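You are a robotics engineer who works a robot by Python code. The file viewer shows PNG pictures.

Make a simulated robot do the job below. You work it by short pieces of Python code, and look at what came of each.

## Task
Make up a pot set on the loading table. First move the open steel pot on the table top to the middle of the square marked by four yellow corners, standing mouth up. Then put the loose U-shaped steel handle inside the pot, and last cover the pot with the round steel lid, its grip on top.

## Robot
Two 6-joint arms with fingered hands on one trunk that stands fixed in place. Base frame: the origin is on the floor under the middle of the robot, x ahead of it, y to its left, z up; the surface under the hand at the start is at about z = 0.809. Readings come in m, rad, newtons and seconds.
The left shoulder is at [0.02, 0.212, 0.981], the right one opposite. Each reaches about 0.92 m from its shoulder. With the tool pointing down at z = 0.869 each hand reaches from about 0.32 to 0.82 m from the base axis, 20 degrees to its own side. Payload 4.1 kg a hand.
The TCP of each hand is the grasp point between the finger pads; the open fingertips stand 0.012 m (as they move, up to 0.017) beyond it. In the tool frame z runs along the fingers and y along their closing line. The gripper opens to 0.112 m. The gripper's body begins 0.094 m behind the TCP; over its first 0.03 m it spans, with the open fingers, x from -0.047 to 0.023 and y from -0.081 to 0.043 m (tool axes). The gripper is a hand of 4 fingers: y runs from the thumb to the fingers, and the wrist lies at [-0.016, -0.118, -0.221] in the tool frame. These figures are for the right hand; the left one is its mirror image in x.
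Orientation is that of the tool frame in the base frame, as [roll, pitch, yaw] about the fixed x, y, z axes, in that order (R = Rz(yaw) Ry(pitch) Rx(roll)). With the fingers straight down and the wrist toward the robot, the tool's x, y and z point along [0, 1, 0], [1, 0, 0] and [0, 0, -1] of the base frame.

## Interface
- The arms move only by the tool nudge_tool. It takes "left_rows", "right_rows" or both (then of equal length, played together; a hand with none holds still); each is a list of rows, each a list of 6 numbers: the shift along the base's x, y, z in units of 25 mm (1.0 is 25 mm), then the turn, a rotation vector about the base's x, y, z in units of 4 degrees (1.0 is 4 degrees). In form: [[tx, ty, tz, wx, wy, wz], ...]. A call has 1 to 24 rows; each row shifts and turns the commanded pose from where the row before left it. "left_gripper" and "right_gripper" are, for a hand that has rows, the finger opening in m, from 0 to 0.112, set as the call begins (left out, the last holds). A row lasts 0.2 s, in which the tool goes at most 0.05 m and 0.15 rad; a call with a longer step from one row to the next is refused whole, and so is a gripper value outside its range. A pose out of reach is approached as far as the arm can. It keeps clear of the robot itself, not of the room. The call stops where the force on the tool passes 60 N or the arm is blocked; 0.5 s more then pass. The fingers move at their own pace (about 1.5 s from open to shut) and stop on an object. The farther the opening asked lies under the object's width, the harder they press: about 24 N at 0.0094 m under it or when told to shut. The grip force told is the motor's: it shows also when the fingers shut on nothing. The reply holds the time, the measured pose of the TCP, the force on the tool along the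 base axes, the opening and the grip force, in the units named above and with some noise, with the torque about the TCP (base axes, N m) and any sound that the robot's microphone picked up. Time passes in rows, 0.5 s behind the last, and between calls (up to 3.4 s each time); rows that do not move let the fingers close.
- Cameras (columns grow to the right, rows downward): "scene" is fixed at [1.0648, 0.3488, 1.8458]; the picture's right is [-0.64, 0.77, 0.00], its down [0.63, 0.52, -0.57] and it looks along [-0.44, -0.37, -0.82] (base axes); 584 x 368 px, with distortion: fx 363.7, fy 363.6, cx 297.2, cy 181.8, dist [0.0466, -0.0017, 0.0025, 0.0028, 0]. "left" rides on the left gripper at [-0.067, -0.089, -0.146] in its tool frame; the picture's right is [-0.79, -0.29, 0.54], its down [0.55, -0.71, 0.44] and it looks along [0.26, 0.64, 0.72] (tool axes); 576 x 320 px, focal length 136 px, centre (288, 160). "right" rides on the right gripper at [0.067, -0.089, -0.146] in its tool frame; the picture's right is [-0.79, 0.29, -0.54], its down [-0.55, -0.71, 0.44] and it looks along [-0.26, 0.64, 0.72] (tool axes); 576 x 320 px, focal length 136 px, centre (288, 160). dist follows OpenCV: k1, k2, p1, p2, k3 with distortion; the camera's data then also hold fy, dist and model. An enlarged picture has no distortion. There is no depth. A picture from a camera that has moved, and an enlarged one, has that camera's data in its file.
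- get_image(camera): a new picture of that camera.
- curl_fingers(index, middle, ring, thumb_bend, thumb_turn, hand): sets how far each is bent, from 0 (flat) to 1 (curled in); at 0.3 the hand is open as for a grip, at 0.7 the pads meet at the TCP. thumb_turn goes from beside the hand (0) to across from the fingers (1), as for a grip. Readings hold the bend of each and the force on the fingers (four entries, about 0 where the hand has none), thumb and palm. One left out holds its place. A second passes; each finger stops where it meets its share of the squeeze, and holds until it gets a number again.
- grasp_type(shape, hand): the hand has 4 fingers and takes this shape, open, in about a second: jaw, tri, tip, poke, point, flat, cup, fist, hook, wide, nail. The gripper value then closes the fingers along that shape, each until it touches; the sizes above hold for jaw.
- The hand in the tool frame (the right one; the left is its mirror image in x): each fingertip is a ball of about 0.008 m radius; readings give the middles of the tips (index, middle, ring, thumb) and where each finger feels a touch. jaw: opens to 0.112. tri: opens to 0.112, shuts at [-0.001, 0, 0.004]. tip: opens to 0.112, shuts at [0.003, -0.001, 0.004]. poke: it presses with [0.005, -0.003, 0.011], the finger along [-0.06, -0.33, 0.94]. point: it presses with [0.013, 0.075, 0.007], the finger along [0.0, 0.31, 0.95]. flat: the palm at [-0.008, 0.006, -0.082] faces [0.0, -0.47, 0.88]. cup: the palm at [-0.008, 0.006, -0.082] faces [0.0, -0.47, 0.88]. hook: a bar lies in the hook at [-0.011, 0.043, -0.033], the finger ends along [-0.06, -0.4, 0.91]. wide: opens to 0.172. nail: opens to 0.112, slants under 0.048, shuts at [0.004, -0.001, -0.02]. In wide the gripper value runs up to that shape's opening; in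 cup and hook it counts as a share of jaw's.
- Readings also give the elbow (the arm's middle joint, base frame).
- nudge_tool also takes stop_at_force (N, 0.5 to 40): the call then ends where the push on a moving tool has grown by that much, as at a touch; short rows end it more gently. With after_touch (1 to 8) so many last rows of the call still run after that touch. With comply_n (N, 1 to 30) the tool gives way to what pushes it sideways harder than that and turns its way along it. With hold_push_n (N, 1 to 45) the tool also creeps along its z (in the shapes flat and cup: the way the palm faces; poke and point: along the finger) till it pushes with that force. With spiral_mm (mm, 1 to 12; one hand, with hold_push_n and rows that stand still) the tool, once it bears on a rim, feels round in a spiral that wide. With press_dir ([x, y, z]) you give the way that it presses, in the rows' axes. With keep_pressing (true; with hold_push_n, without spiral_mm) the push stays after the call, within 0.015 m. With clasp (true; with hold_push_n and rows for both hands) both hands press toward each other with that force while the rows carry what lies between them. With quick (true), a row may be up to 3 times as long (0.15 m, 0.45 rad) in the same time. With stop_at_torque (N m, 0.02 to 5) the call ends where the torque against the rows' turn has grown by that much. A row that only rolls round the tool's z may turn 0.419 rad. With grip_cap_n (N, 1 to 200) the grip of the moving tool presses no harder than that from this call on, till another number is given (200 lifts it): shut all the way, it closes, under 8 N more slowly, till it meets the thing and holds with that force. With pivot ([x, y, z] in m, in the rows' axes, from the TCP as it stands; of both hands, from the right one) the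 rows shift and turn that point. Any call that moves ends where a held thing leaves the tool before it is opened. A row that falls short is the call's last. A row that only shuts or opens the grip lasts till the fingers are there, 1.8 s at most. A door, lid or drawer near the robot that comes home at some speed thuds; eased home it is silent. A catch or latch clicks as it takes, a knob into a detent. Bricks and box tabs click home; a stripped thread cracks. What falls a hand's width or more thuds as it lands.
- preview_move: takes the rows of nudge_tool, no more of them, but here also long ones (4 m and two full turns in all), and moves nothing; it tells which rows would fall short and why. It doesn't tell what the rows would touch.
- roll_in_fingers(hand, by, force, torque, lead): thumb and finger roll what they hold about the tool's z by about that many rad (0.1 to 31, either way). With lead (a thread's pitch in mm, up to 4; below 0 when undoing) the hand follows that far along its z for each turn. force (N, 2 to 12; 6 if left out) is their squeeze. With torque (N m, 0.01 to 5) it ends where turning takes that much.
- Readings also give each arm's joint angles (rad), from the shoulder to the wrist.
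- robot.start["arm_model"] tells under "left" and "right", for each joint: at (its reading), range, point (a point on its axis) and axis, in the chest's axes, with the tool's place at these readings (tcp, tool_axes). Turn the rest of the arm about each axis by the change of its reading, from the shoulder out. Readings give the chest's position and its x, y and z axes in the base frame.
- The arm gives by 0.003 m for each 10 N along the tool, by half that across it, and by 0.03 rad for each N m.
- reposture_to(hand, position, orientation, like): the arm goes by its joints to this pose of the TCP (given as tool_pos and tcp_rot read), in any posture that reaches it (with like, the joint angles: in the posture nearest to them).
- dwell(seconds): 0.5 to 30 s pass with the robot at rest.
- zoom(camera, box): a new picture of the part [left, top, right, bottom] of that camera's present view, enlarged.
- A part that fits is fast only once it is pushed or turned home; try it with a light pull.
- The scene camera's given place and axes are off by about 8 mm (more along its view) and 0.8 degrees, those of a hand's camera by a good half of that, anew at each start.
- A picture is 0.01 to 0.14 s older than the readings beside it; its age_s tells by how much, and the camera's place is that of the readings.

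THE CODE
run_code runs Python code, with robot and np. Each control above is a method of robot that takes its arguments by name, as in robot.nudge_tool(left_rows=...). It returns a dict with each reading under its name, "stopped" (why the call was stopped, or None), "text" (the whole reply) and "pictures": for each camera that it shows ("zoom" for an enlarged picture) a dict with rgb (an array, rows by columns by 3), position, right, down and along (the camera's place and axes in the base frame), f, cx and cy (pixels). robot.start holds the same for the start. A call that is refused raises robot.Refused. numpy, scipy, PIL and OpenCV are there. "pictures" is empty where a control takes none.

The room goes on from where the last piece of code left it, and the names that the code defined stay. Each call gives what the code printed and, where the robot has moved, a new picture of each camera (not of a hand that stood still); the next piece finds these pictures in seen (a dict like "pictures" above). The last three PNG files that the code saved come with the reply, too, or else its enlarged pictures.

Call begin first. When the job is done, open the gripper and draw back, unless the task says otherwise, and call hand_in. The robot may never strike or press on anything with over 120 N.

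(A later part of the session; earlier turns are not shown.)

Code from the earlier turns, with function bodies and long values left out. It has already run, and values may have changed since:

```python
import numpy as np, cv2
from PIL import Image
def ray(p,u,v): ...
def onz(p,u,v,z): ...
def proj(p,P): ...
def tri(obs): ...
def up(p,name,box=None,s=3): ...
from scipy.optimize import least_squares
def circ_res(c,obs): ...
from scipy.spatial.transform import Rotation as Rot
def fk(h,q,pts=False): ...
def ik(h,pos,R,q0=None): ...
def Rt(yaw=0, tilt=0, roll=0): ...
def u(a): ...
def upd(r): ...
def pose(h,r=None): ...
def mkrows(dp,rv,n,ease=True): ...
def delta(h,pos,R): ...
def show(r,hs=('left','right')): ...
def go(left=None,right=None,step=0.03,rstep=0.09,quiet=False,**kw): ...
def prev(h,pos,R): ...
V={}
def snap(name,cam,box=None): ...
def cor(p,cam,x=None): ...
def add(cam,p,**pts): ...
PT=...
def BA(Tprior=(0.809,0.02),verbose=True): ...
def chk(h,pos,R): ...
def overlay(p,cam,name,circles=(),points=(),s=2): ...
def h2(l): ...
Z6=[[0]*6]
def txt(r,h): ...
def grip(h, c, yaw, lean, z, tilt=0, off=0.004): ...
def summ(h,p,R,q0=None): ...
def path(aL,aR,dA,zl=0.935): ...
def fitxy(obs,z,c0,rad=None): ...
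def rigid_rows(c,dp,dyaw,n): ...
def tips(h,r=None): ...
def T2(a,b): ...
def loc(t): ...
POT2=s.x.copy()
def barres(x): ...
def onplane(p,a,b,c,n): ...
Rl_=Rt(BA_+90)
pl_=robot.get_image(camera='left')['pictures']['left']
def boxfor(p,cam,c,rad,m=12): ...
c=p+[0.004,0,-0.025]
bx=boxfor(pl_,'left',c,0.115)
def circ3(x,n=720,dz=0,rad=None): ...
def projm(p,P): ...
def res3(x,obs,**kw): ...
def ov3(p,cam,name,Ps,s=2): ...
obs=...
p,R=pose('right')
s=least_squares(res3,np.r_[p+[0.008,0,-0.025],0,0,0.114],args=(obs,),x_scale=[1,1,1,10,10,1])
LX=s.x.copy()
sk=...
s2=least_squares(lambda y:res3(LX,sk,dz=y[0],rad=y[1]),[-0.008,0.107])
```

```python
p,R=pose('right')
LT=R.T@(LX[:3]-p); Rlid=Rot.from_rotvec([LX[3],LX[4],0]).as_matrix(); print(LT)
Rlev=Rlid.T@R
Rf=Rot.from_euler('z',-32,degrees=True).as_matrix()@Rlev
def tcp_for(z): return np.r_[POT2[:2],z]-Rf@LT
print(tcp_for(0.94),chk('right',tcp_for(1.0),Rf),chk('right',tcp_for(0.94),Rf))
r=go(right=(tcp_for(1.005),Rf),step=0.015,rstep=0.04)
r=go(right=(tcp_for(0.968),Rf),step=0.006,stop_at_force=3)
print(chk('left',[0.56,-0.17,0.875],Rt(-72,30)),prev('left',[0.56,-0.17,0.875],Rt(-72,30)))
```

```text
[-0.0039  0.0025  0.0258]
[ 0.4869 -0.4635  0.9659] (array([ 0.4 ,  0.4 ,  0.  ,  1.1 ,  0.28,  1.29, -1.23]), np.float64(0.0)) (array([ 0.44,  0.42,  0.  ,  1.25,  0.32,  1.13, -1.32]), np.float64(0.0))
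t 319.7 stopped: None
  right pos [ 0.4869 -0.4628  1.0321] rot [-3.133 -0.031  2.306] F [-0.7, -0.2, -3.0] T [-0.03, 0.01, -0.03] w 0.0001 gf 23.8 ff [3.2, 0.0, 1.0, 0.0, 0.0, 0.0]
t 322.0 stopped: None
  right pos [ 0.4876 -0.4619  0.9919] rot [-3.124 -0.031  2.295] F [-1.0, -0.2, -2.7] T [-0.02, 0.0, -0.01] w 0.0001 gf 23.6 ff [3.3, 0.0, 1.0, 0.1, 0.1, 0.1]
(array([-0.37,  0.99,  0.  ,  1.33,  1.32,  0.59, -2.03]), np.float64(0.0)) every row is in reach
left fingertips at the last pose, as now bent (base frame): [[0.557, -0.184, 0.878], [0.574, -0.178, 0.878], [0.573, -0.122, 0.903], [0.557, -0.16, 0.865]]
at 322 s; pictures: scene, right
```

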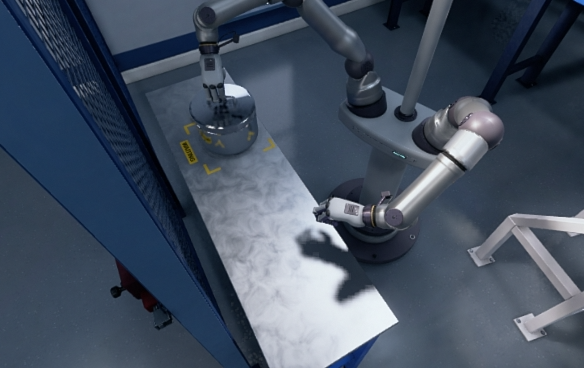

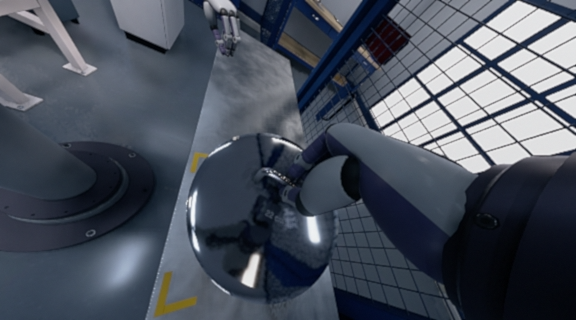

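```python
r=go(left=([0.56,-0.15,0.87],Rt(-72,30)))
pl_=robot.get_image(camera='left')['pictures']['left']; print(pl_['position'])
p,R=pose('right'); c=p+R@LT; print(c)
bx=boxfor(pl_,'left',c-[0,0,0.015],0.115,16); print(bx)
snap('l45a','left',bx); snap('r45a','right',[175,120,345,310]); snap('s45a','scene',[180,75,275,150])
Pl=circ3(np.r_[c,0,0,0.1135],60); Pp=circ3(np.r_[POT2[:3],0,0,0.1105],60)
ov3(V['l45a'],'left','o1',[Pl,Pp]);ov3(V['r45a'],'right','o2',[Pl,Pp]);ov3(V['s45a'],'scene','o3',[Pl,Pp])
```

```text
t 324.4 stopped: None
  left pos [ 0.56   -0.1507  0.8692] rot [ 2.619 -0.002  0.321] F [0.7, 0.3, 0.0] T [0.03, -0.02, -0.02] w 0.0097 gf 0.1 ff [0.1, 0.0, 0.0, 0.1, 0.0, 0.1]
[ 0.447  -0.029   0.9509]
[ 0.4911 -0.4629  0.9662]
[269, 28, 378, 124]
at 324 s; pictures: scene, left, o1.png, o2.png, o3.png
```

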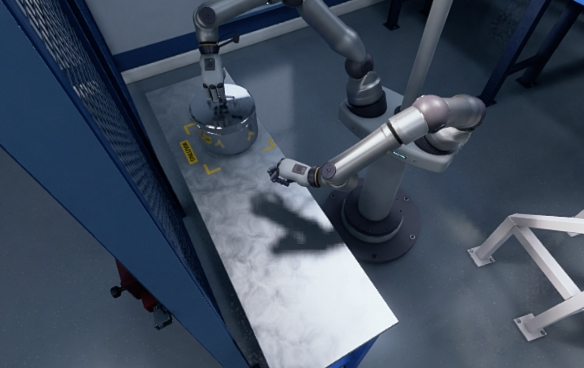

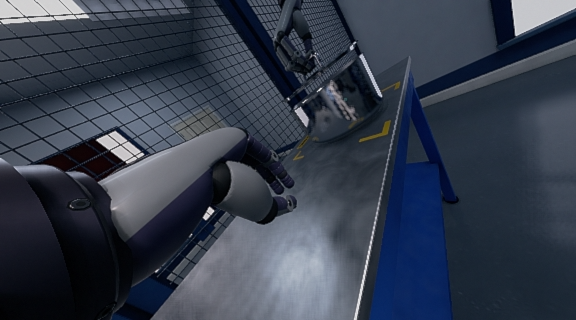

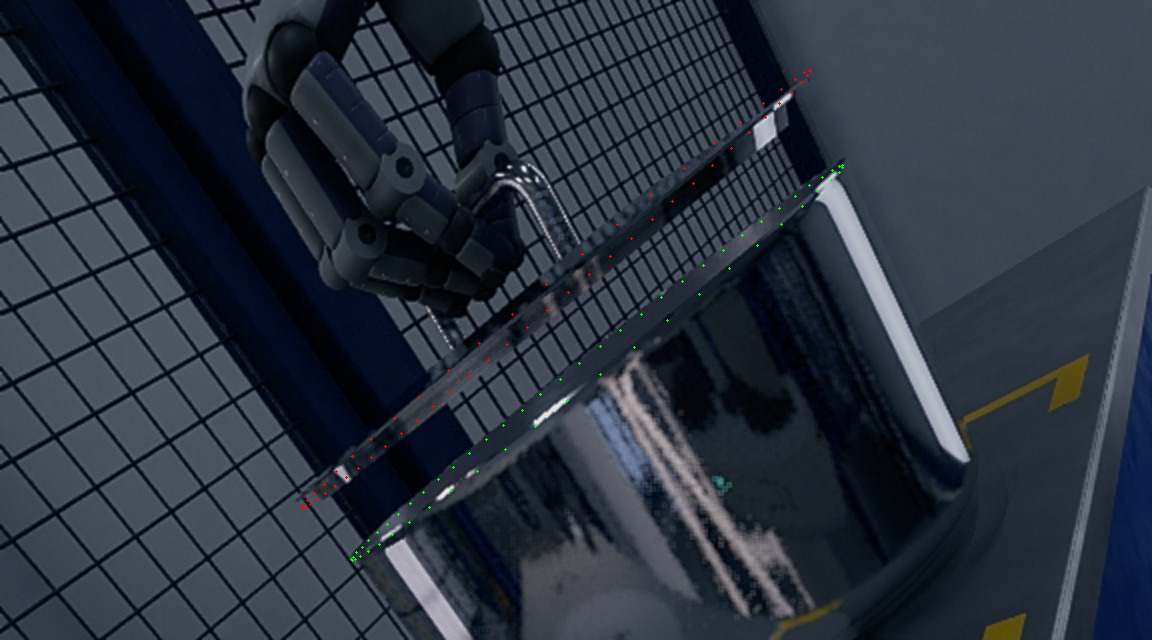

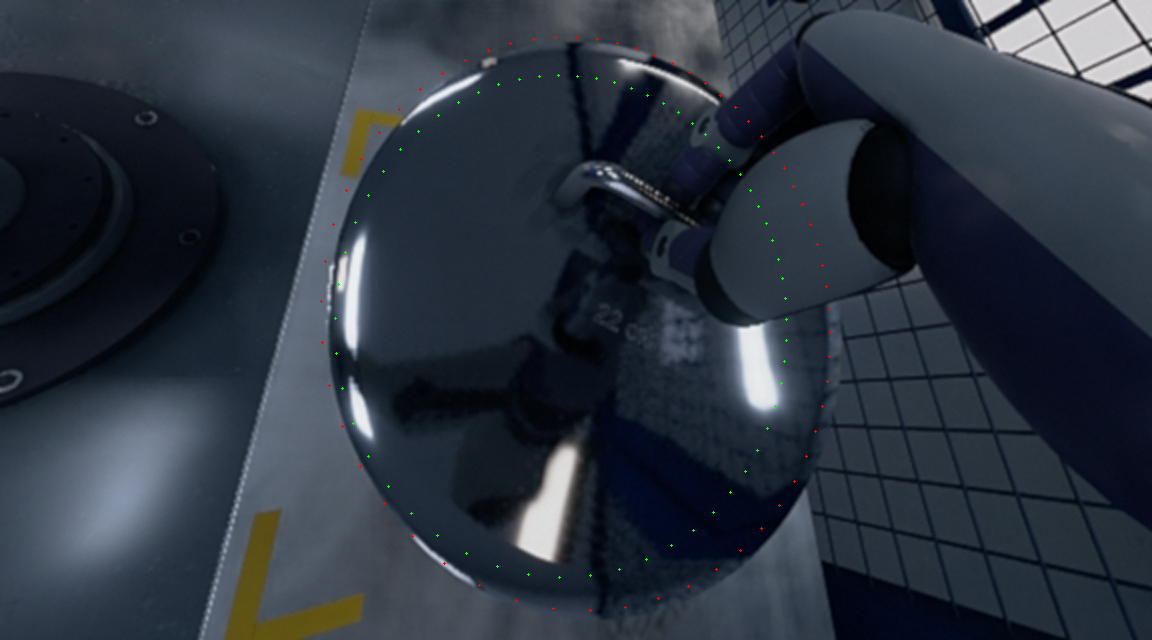

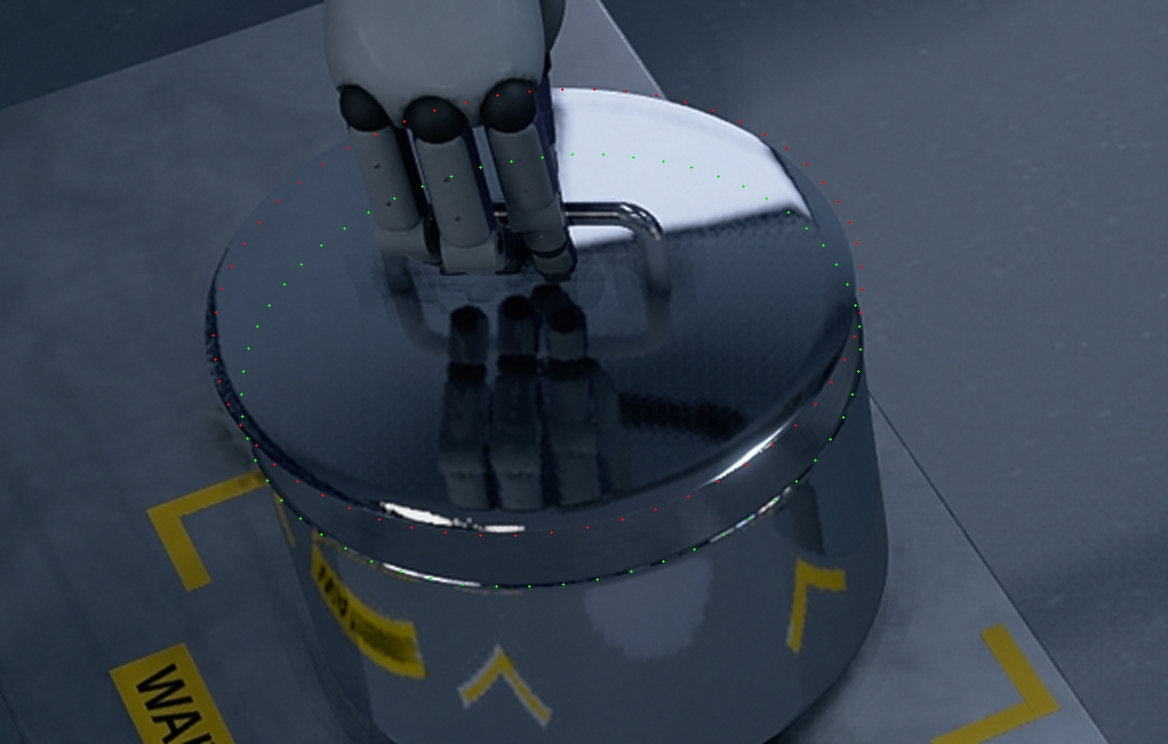

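```python
obs=[(cor(V['l45a'],'left'),h2([(297,497),(806,80)])),
     (cor(V['r45a'],'right'),h2([(328,300),(343,212),(400,123),(480,62),(570,42),(660,58),(840,350),(820,450),(765,535),(680,592),(590,613),(490,593),(400,522),(348,415)])),
     (cor(V['s45a'],'scene'),h2([(205,330),(225,248),(285,178),(600,89),(720,112),(805,172),(850,255),(850,340),(800,420),(700,488),(590,524),(490,533),(370,510),(280,468),(225,405)]))]
s=least_squares(lambda x:np.r_[res3(x,obs),x[3:5]*0.03],np.r_[c,0,0,0.1135],x_scale=[1,1,1,10,10,1]); print(s.x,np.degrees(s.x[3:5]),np.round(s.fun*1000,1))
off=POT2[:2]-s.x[:2]; print(off)
p,R=pose('right'); LT=R.T@(s.x[:3]-p); print(LT)
r=upd(robot.nudge_tool(right_rows=mkrows(np.r_[off,0.9485-s.x[2]],np.zeros(3),8)+Z6*3,stop_at_force=2.5)); show(r,['right'])
p,R=pose('right'); c=p+R@LT; print(c,POT2)
snap('l46a','left',bx); snap('r46a','right',[175,120,345,310]); snap('s46a','scene',[180,75,275,150])
Pl=circ3(np.r_[c,0,0,0.1135],60)
ov3(V['l46a'],'left','o1',[]);ov3(V['r46a'],'right','o2',[Pl,Pp]);ov3(V['s46a'],'scene','o3',[Pl,Pp])
```

```text
[ 0.4923 -0.4644  0.9675 -0.0232 -0.0239  0.1133] [-1.3313 -1.3718] [-1.7 -0.2  0.2  0.8 -1.  -0.7 -0.8 -0.3  0.1  0.  -1.  -1.6 -0.2  1.1
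  1.  -1.   0.   0.5  0.1 -0.2  1.8  0.2 -1.   0.5  0.5 -0.   0.3  0.6
 -0.4  0.7  0.2 -0.7 -0.7]
[-0.0018 -0.    ]
[-0.0058  0.0024  0.0243]
t 326.7 stopped: None
  right pos [ 0.4867 -0.4618  0.9758] rot [-3.122 -0.031  2.295] F [0.5, 0.0, -3.1] T [0.0, -0.01, 0.02] w 0.0001 gf 23.3 ff [3.3, 0.0, 1.1, 0.0, 0.1, 0.1]
[ 0.4915 -0.4643  0.9512] [ 0.4905 -0.4644  0.9365  0.1101]
at 327 s; pictures: scene, right, o1.png, o2.png, o3.png
```

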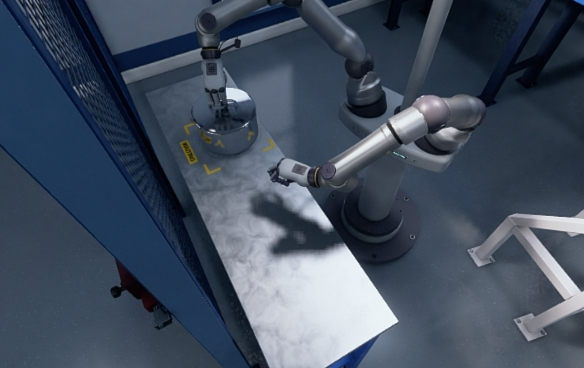

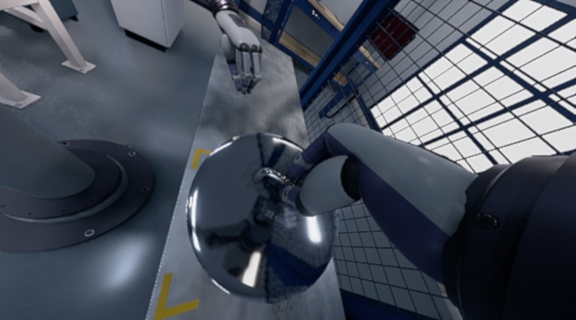

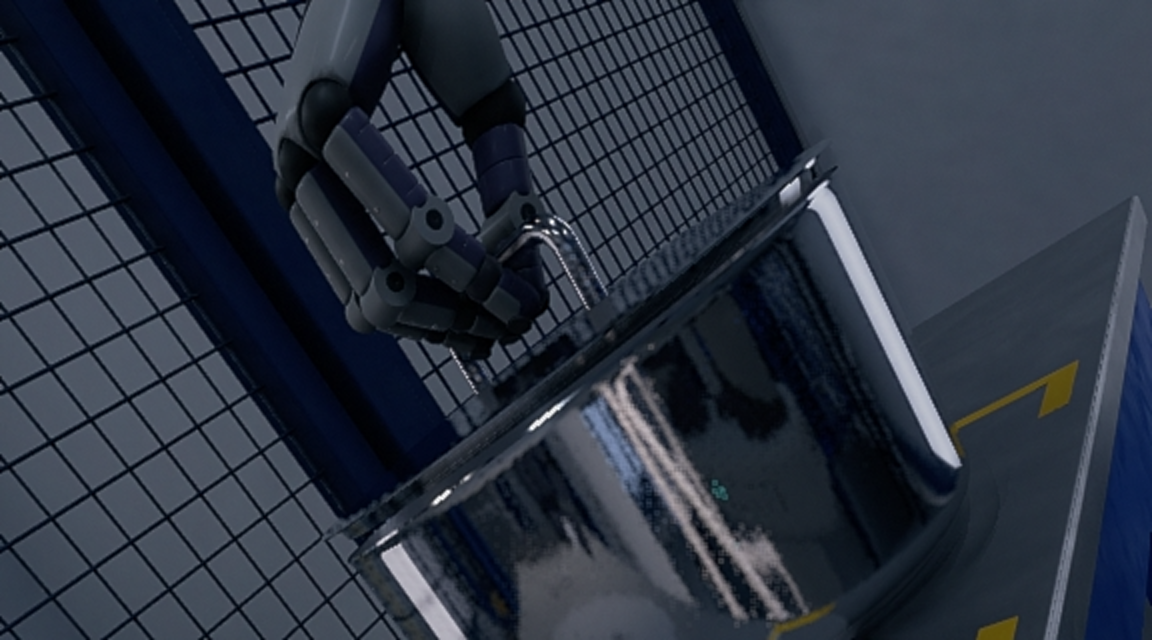

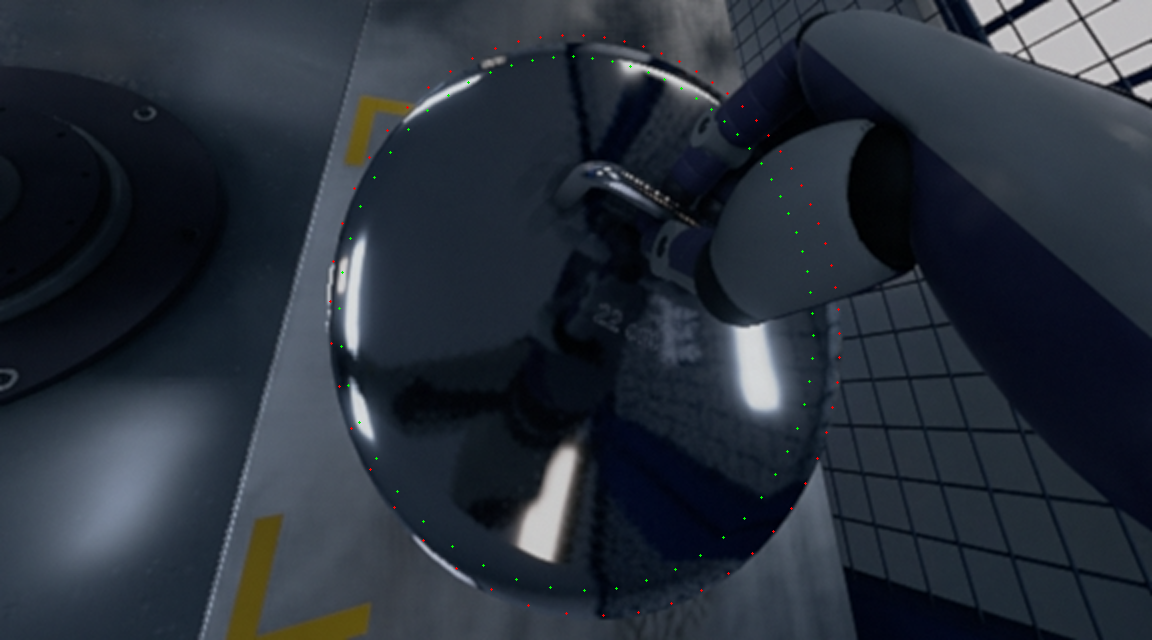

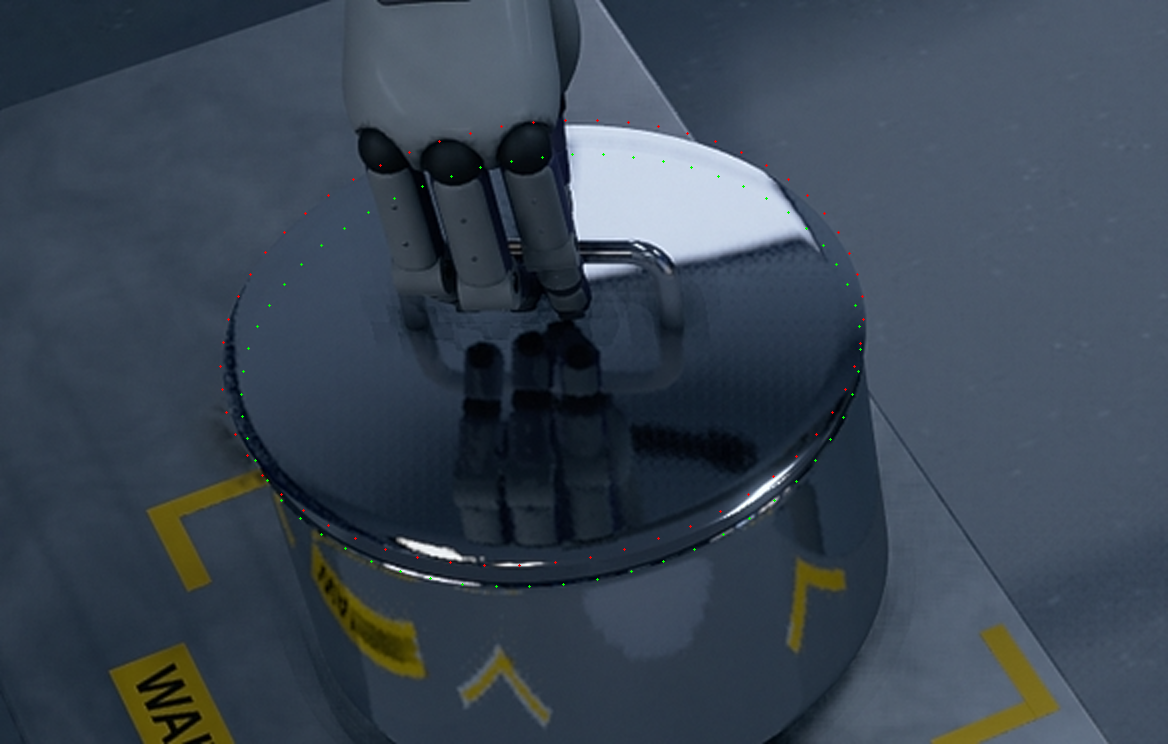

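```python
r=upd(robot.nudge_tool(right_rows=[[-0.025,-0.005,-0.06,0,0,0]]*2+Z6*2))
for i in range(7):
    r=upd(robot.nudge_tool(right_rows=[[0,0,-0.05,0,0,0]]*2+Z6*4))
    p,R=pose('right'); print(p+R@LT,r.get('right_mean force'),r['right_finger forces'],r['stopped'])
    if r['stopped'] or r['right_mean force'][2]>-0.6: break
snap('l47a','left',bx); snap('r47a','right',[175,120,345,310]); snap('s47a','scene',[180,75,275,150])
Pl=circ3(np.r_[POT2[:2],POT2[2]+0.001,0,0,0.1135],60)
ov3(V['l47a'],'left','o1',[]);ov3(V['r47a'],'right','o2',[Pl]);ov3(V['s47a'],'scene','o3',[Pl])
```

```text
[ 0.4891 -0.4658  0.9446] [-0.1, 0.09, -2.5] [3.3, 0.0, 0.8, 0.1, 0.0, 0.0] None
[ 0.491  -0.465   0.9412] [-0.13, 0.12, -2.11] [3.6, 0.1, 1.4, 0.0, 0.0, 0.0] None
[ 0.4892 -0.4667  0.9399] [0.68, 0.08, -1.3] [4.3, 0.0, 1.7, 0.1, 0.0, 0.1] None
[ 0.4883 -0.4666  0.9364] [0.37, 0.47, -0.29] [3.0, 0.0, 0.5, 0.0, 0.0, 0.1] None
at 333 s; pictures: scene, right, o1.png, o2.png, o3.png
```

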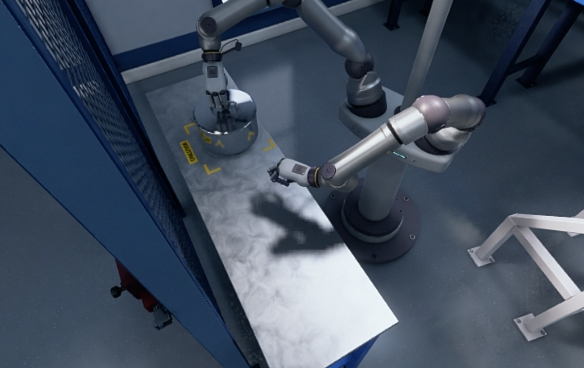

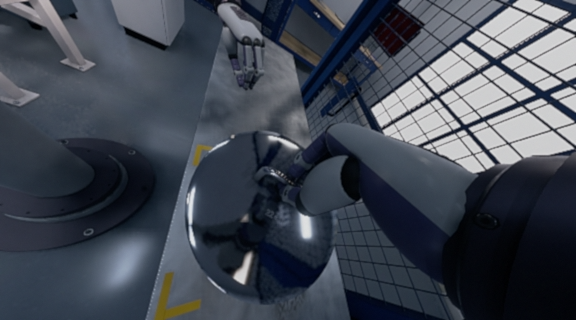

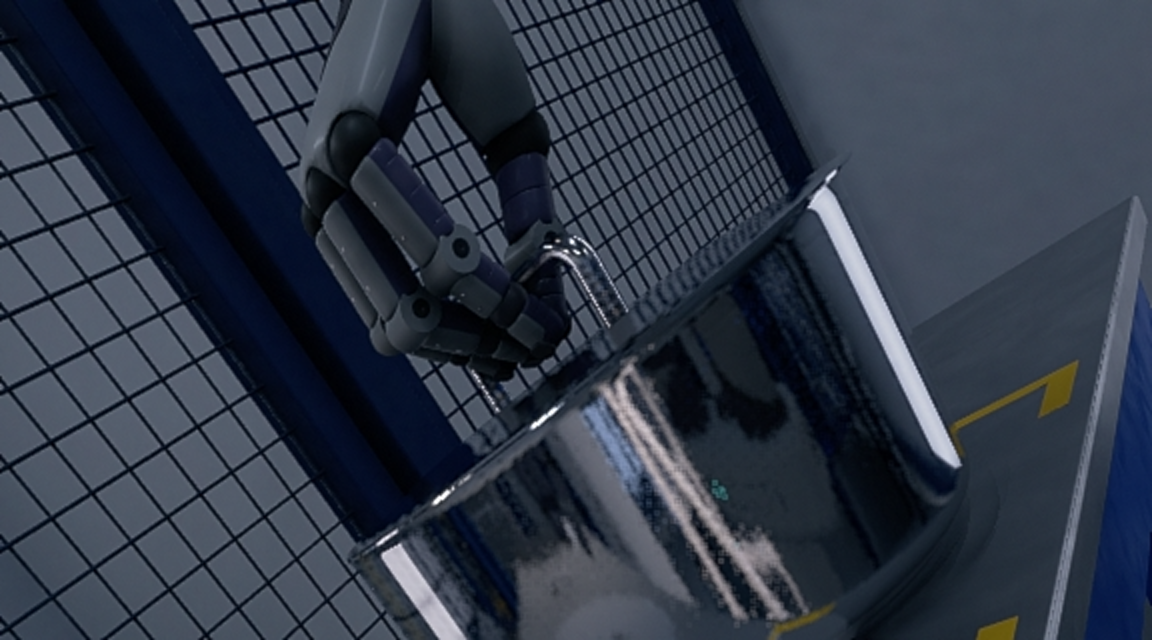

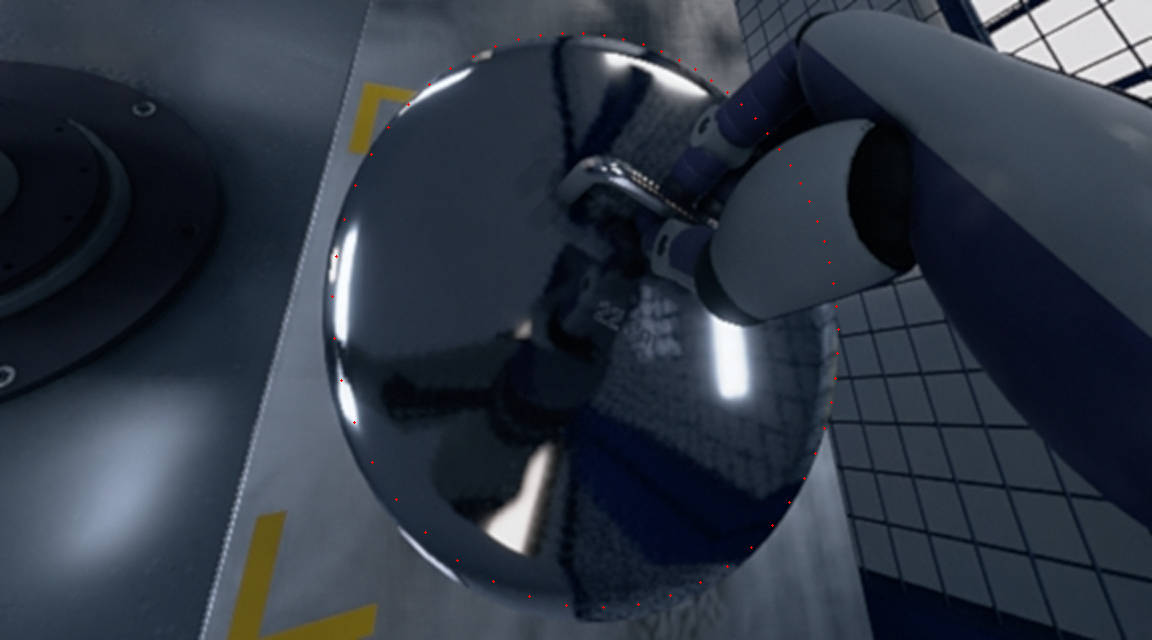

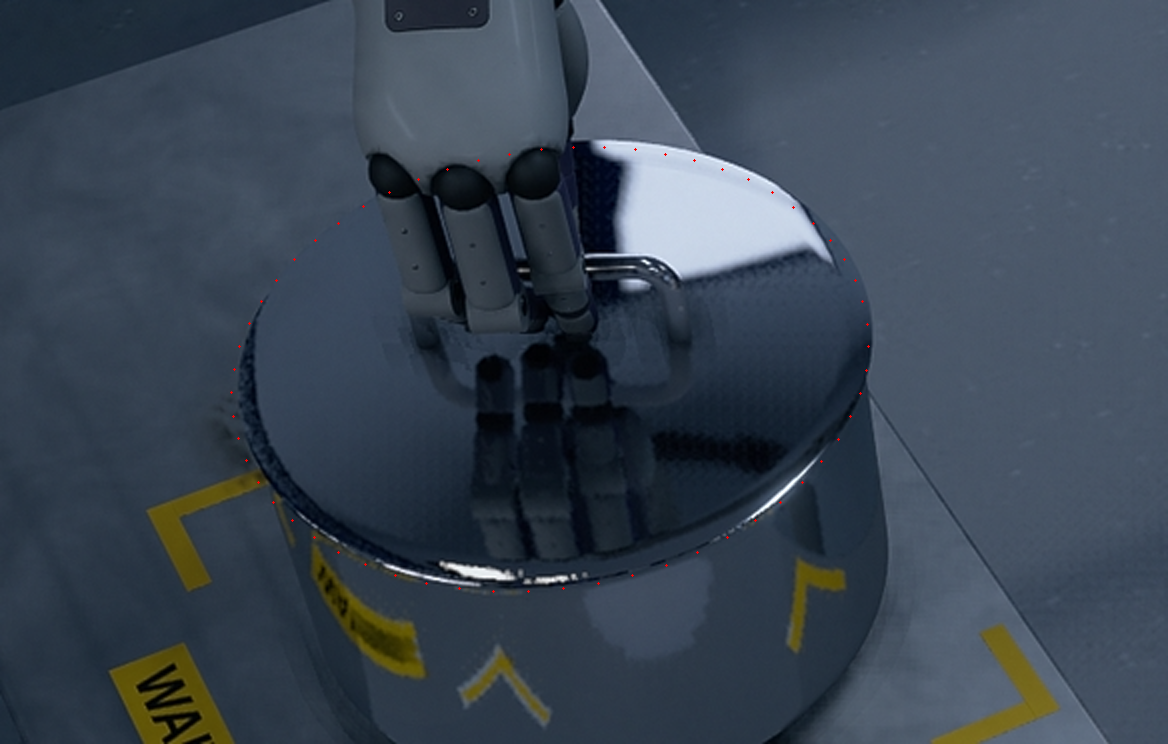

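```python
r=upd(robot.nudge_tool(right_rows=[[0.025,0.02,-0.02,0,0,0]]*3+Z6*3,stop_at_force=3)); show(r,['right'])
r=upd(robot.nudge_tool(right_rows=Z6*4,right_gripper=0.012)); show(r,['right'])
r=upd(robot.nudge_tool(right_rows=Z6*5,right_gripper=0.045)); show(r,['right'])
p,R=pose('right')
r=go(right=(p+[0,0,0.035],R),step=0.006,stop_at_force=2.5)
if not r['stopped']: r=go(right=(p+[-0.01,-0.01,0.08],R),step=0.012)
snap('l48a','left',bx); snap('r48a','right',[155,130,335,318]); snap('s48a','scene',[180,75,275,150])
ov3(V['l48a'],'left','o1',[]);ov3(V['r48a'],'right','o2',[Pl]);ov3(V['s48a'],'scene','o3',[Pl])
```

```text
t 334.6 stopped: None
  right pos [ 0.486  -0.4616  0.9611] rot [-3.124 -0.03   2.294] F [-0.7, -0.2, -0.3] T [0.02, -0.01, -0.03] w 0.0001 gf 24.0 ff [2.5, 0.0, 0.4, 0.0, 0.0, 0.0]
t 336.4 stopped: None
  right pos [ 0.4866 -0.4613  0.9598] rot [-3.124 -0.03   2.294] F [-0.5, 0.1, -0.3] T [0.01, 0.01, 0.01] w 0.0113 gf 0.0 ff [0.1, 0.1, 0.0, 0.1, 0.0, 0.0]
t 338.2 stopped: None
  right pos [ 0.4866 -0.4613  0.9598] rot [-3.124 -0.03   2.294] F [0.7, -0.2, 0.4] T [-0.01, 0.0, 0.01] w 0.044 gf 0.0 ff [0.0, 0.1, 0.1, 0.0, 0.0, 0.1]
t 340.4 stopped: None
  right pos [ 0.4863 -0.4606  0.996 ] rot [-3.124 -0.03   2.294] F [1.2, 0.1, 0.2] T [-0.01, 0.0, -0.01] w 0.044 gf 0.0 ff [0.0, 0.0, 0.0, 0.1, 0.1, 0.0]
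t 342.1 stopped: None
  right pos [ 0.4779 -0.4713  1.0395] rot [-3.124 -0.03   2.294] F [0.8, -0.3, 0.7] T [-0.01, 0.02, 0.0] w 0.044 gf 0.0 ff [0.0, 0.1, 0.0, 0.1, 0.0, 0.0]
at 342 s; pictures: scene, right, o1.png, o2.png, o3.png
```

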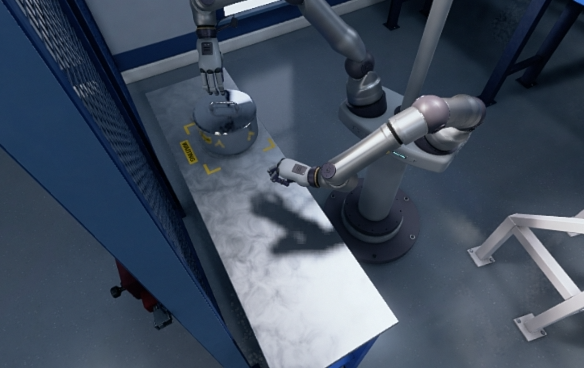

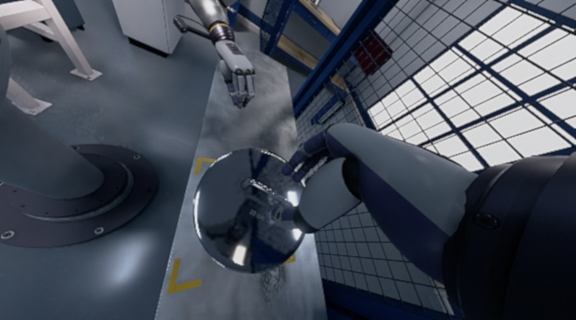

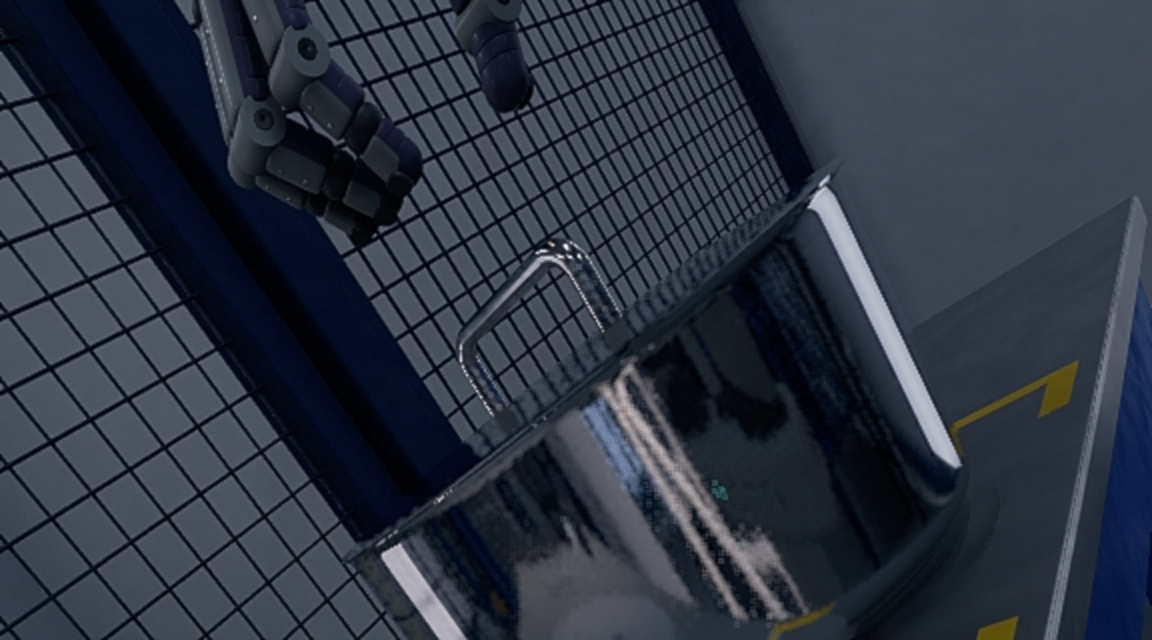

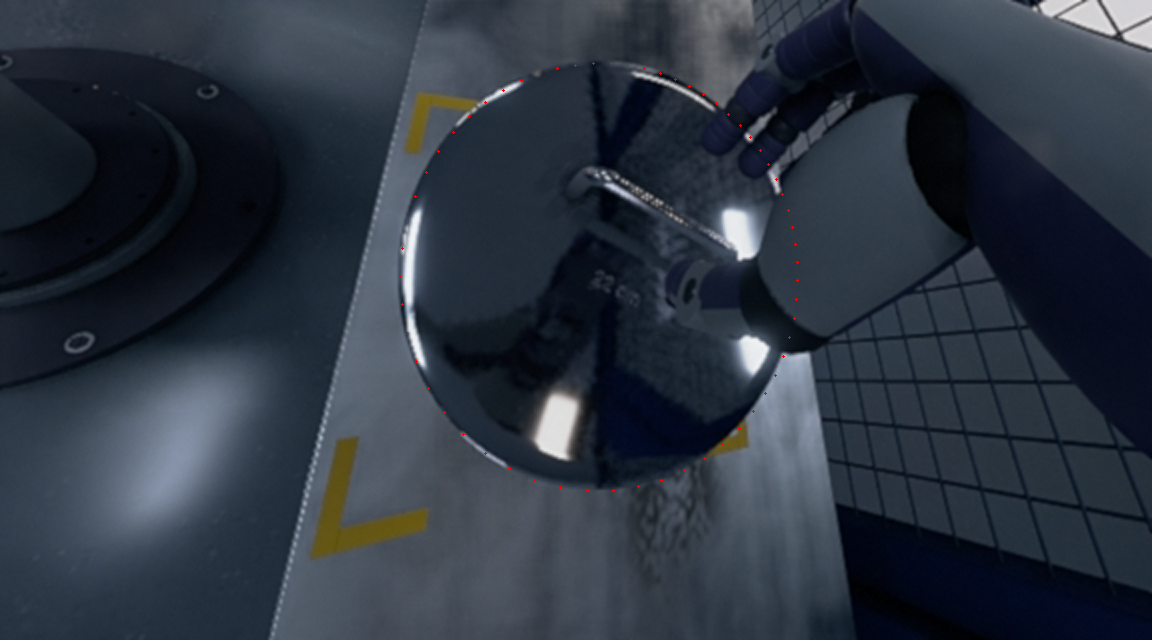

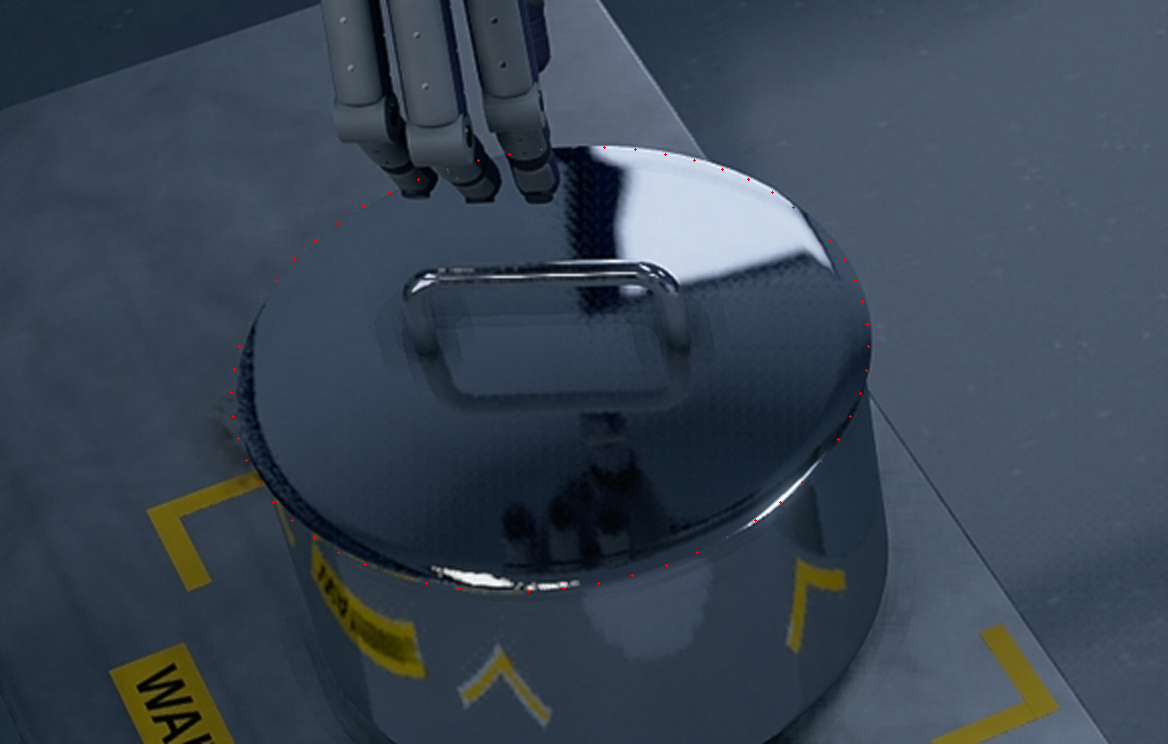

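```python
pl,Rl=pose('left')
r=go(left=(pl+[-0.03,0.10,0.12],Rl),right=([0.38,-0.50,1.12],Rt(25)),right_gripper=0.112)
r=go(left=([0.45,0.18,1.12],Rt(-40)),right=([0.30,-0.56,1.12],Rt(10)),left_gripper=0.112)
r=upd(robot.dwell(seconds=2))
snap('s49a','scene',[165,75,290,185]); snap('r49a','right',[170,80,300,200])
ov3(V['s49a'],'scene','o1',[Pl,np.array([PT[k] for k in 'ABCD'])]); ov3(V['r49a'],'right','o2',[Pl,np.array([PT[k] for k in 'ABCD'])])
print('pot offset from middle',POT2[:2]-np.mean([PT[k] for k in 'ABCD'],0)[:2])
```

```text
t 344.4 stopped: None
  left pos [ 0.5294 -0.0491  0.9899] rot [ 2.614 -0.004  0.315] F [0.6, -0.6, 1.7] T [0.01, -0.01, 0.01] w 0.0097 gf 0.0 ff [0.0, 0.0, 0.1, 0.0, 0.0, 0.0]
  right pos [ 0.3801 -0.4996  1.1179] rot [-3.141  0.001  2.001] F [-0.1, -0.3, -0.5] T [-0.02, 0.01, 0.03] w 0.1064 gf 0.2 ff [0.1, 0.1, 0.1, 0.0, 0.0, 0.0]
t 347.3 stopped: None
  left pos [0.4483 0.1802 1.1203] rot [ 3.141 -0.002  0.877] F [1.0, 0.7, 0.1] T [-0.01, 0.01, 0.01] w 0.1073 gf 0.1 ff [0.1, 0.0, 0.0, 0.0, 0.0, 0.0]
  right pos [ 0.299  -0.561   1.1207] rot [ 3.138 -0.001  1.753] F [0.3, -0.6, -0.2] T [-0.02, 0.0, -0.01] w 0.1064 gf 0.0 ff [0.0, 0.0, 0.0, 0.0, 0.0, 0.0]
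pot offset from middle [-0.0051  0.0024]
at 349 s; pictures: scene, right, left, r49a.png, o1.png, o2.png
```

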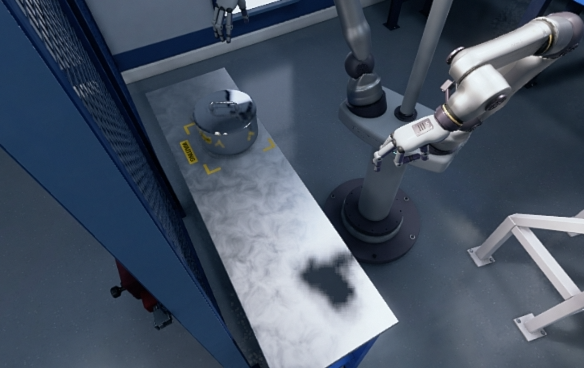

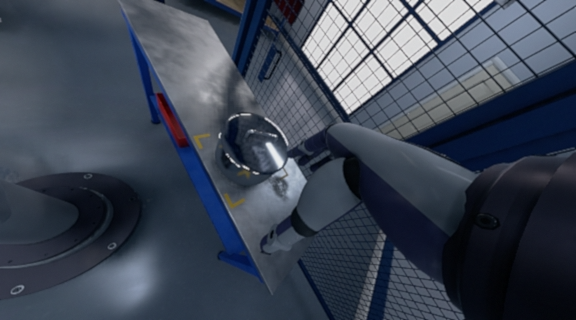

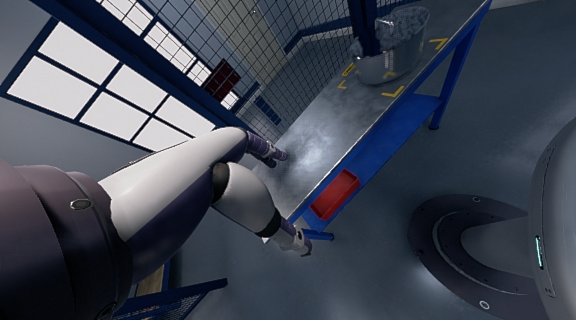

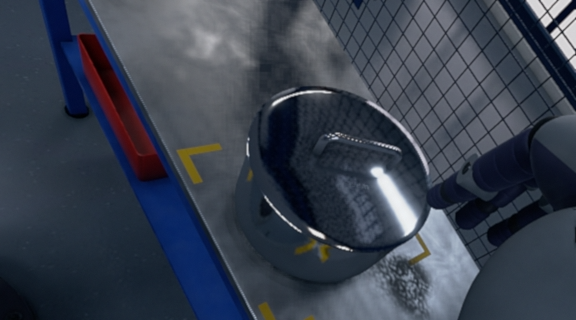

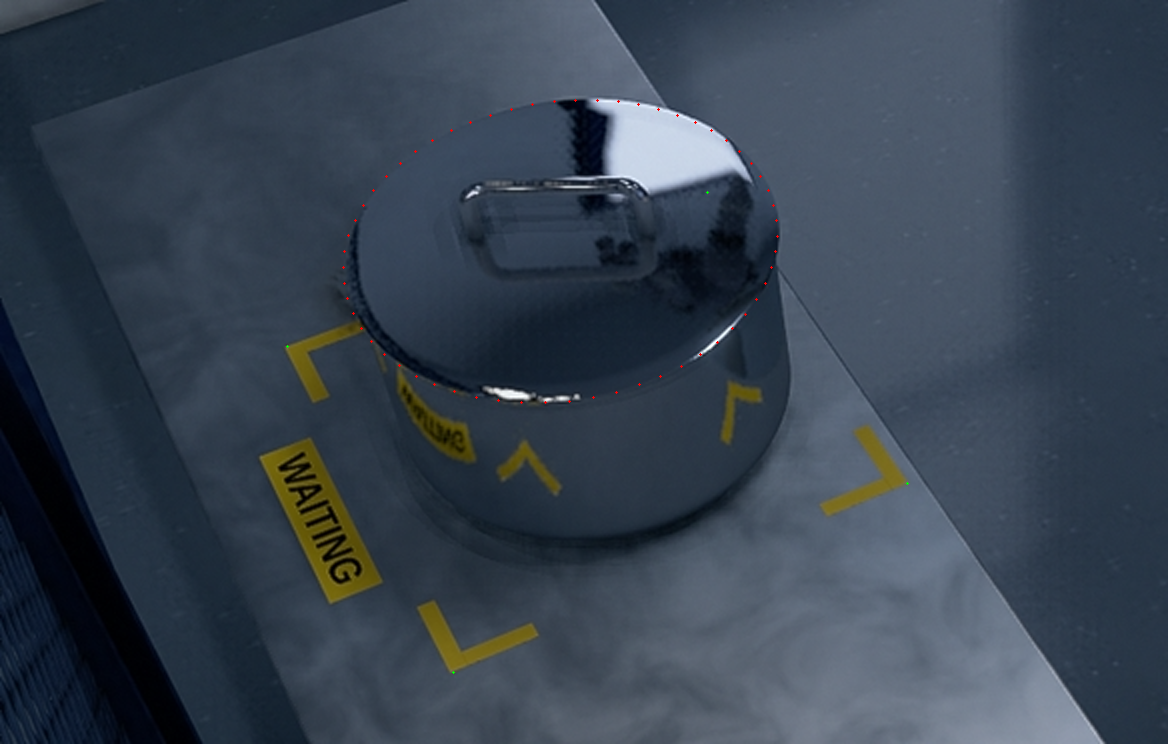

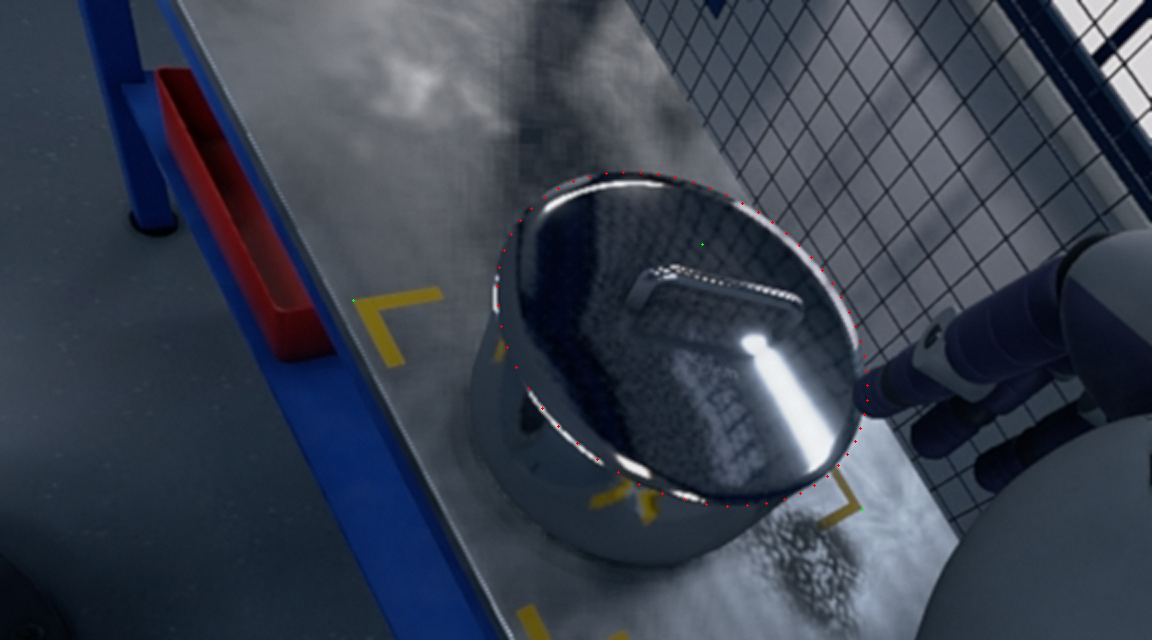

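Request:
hand_in()

```text
Handed in.
```

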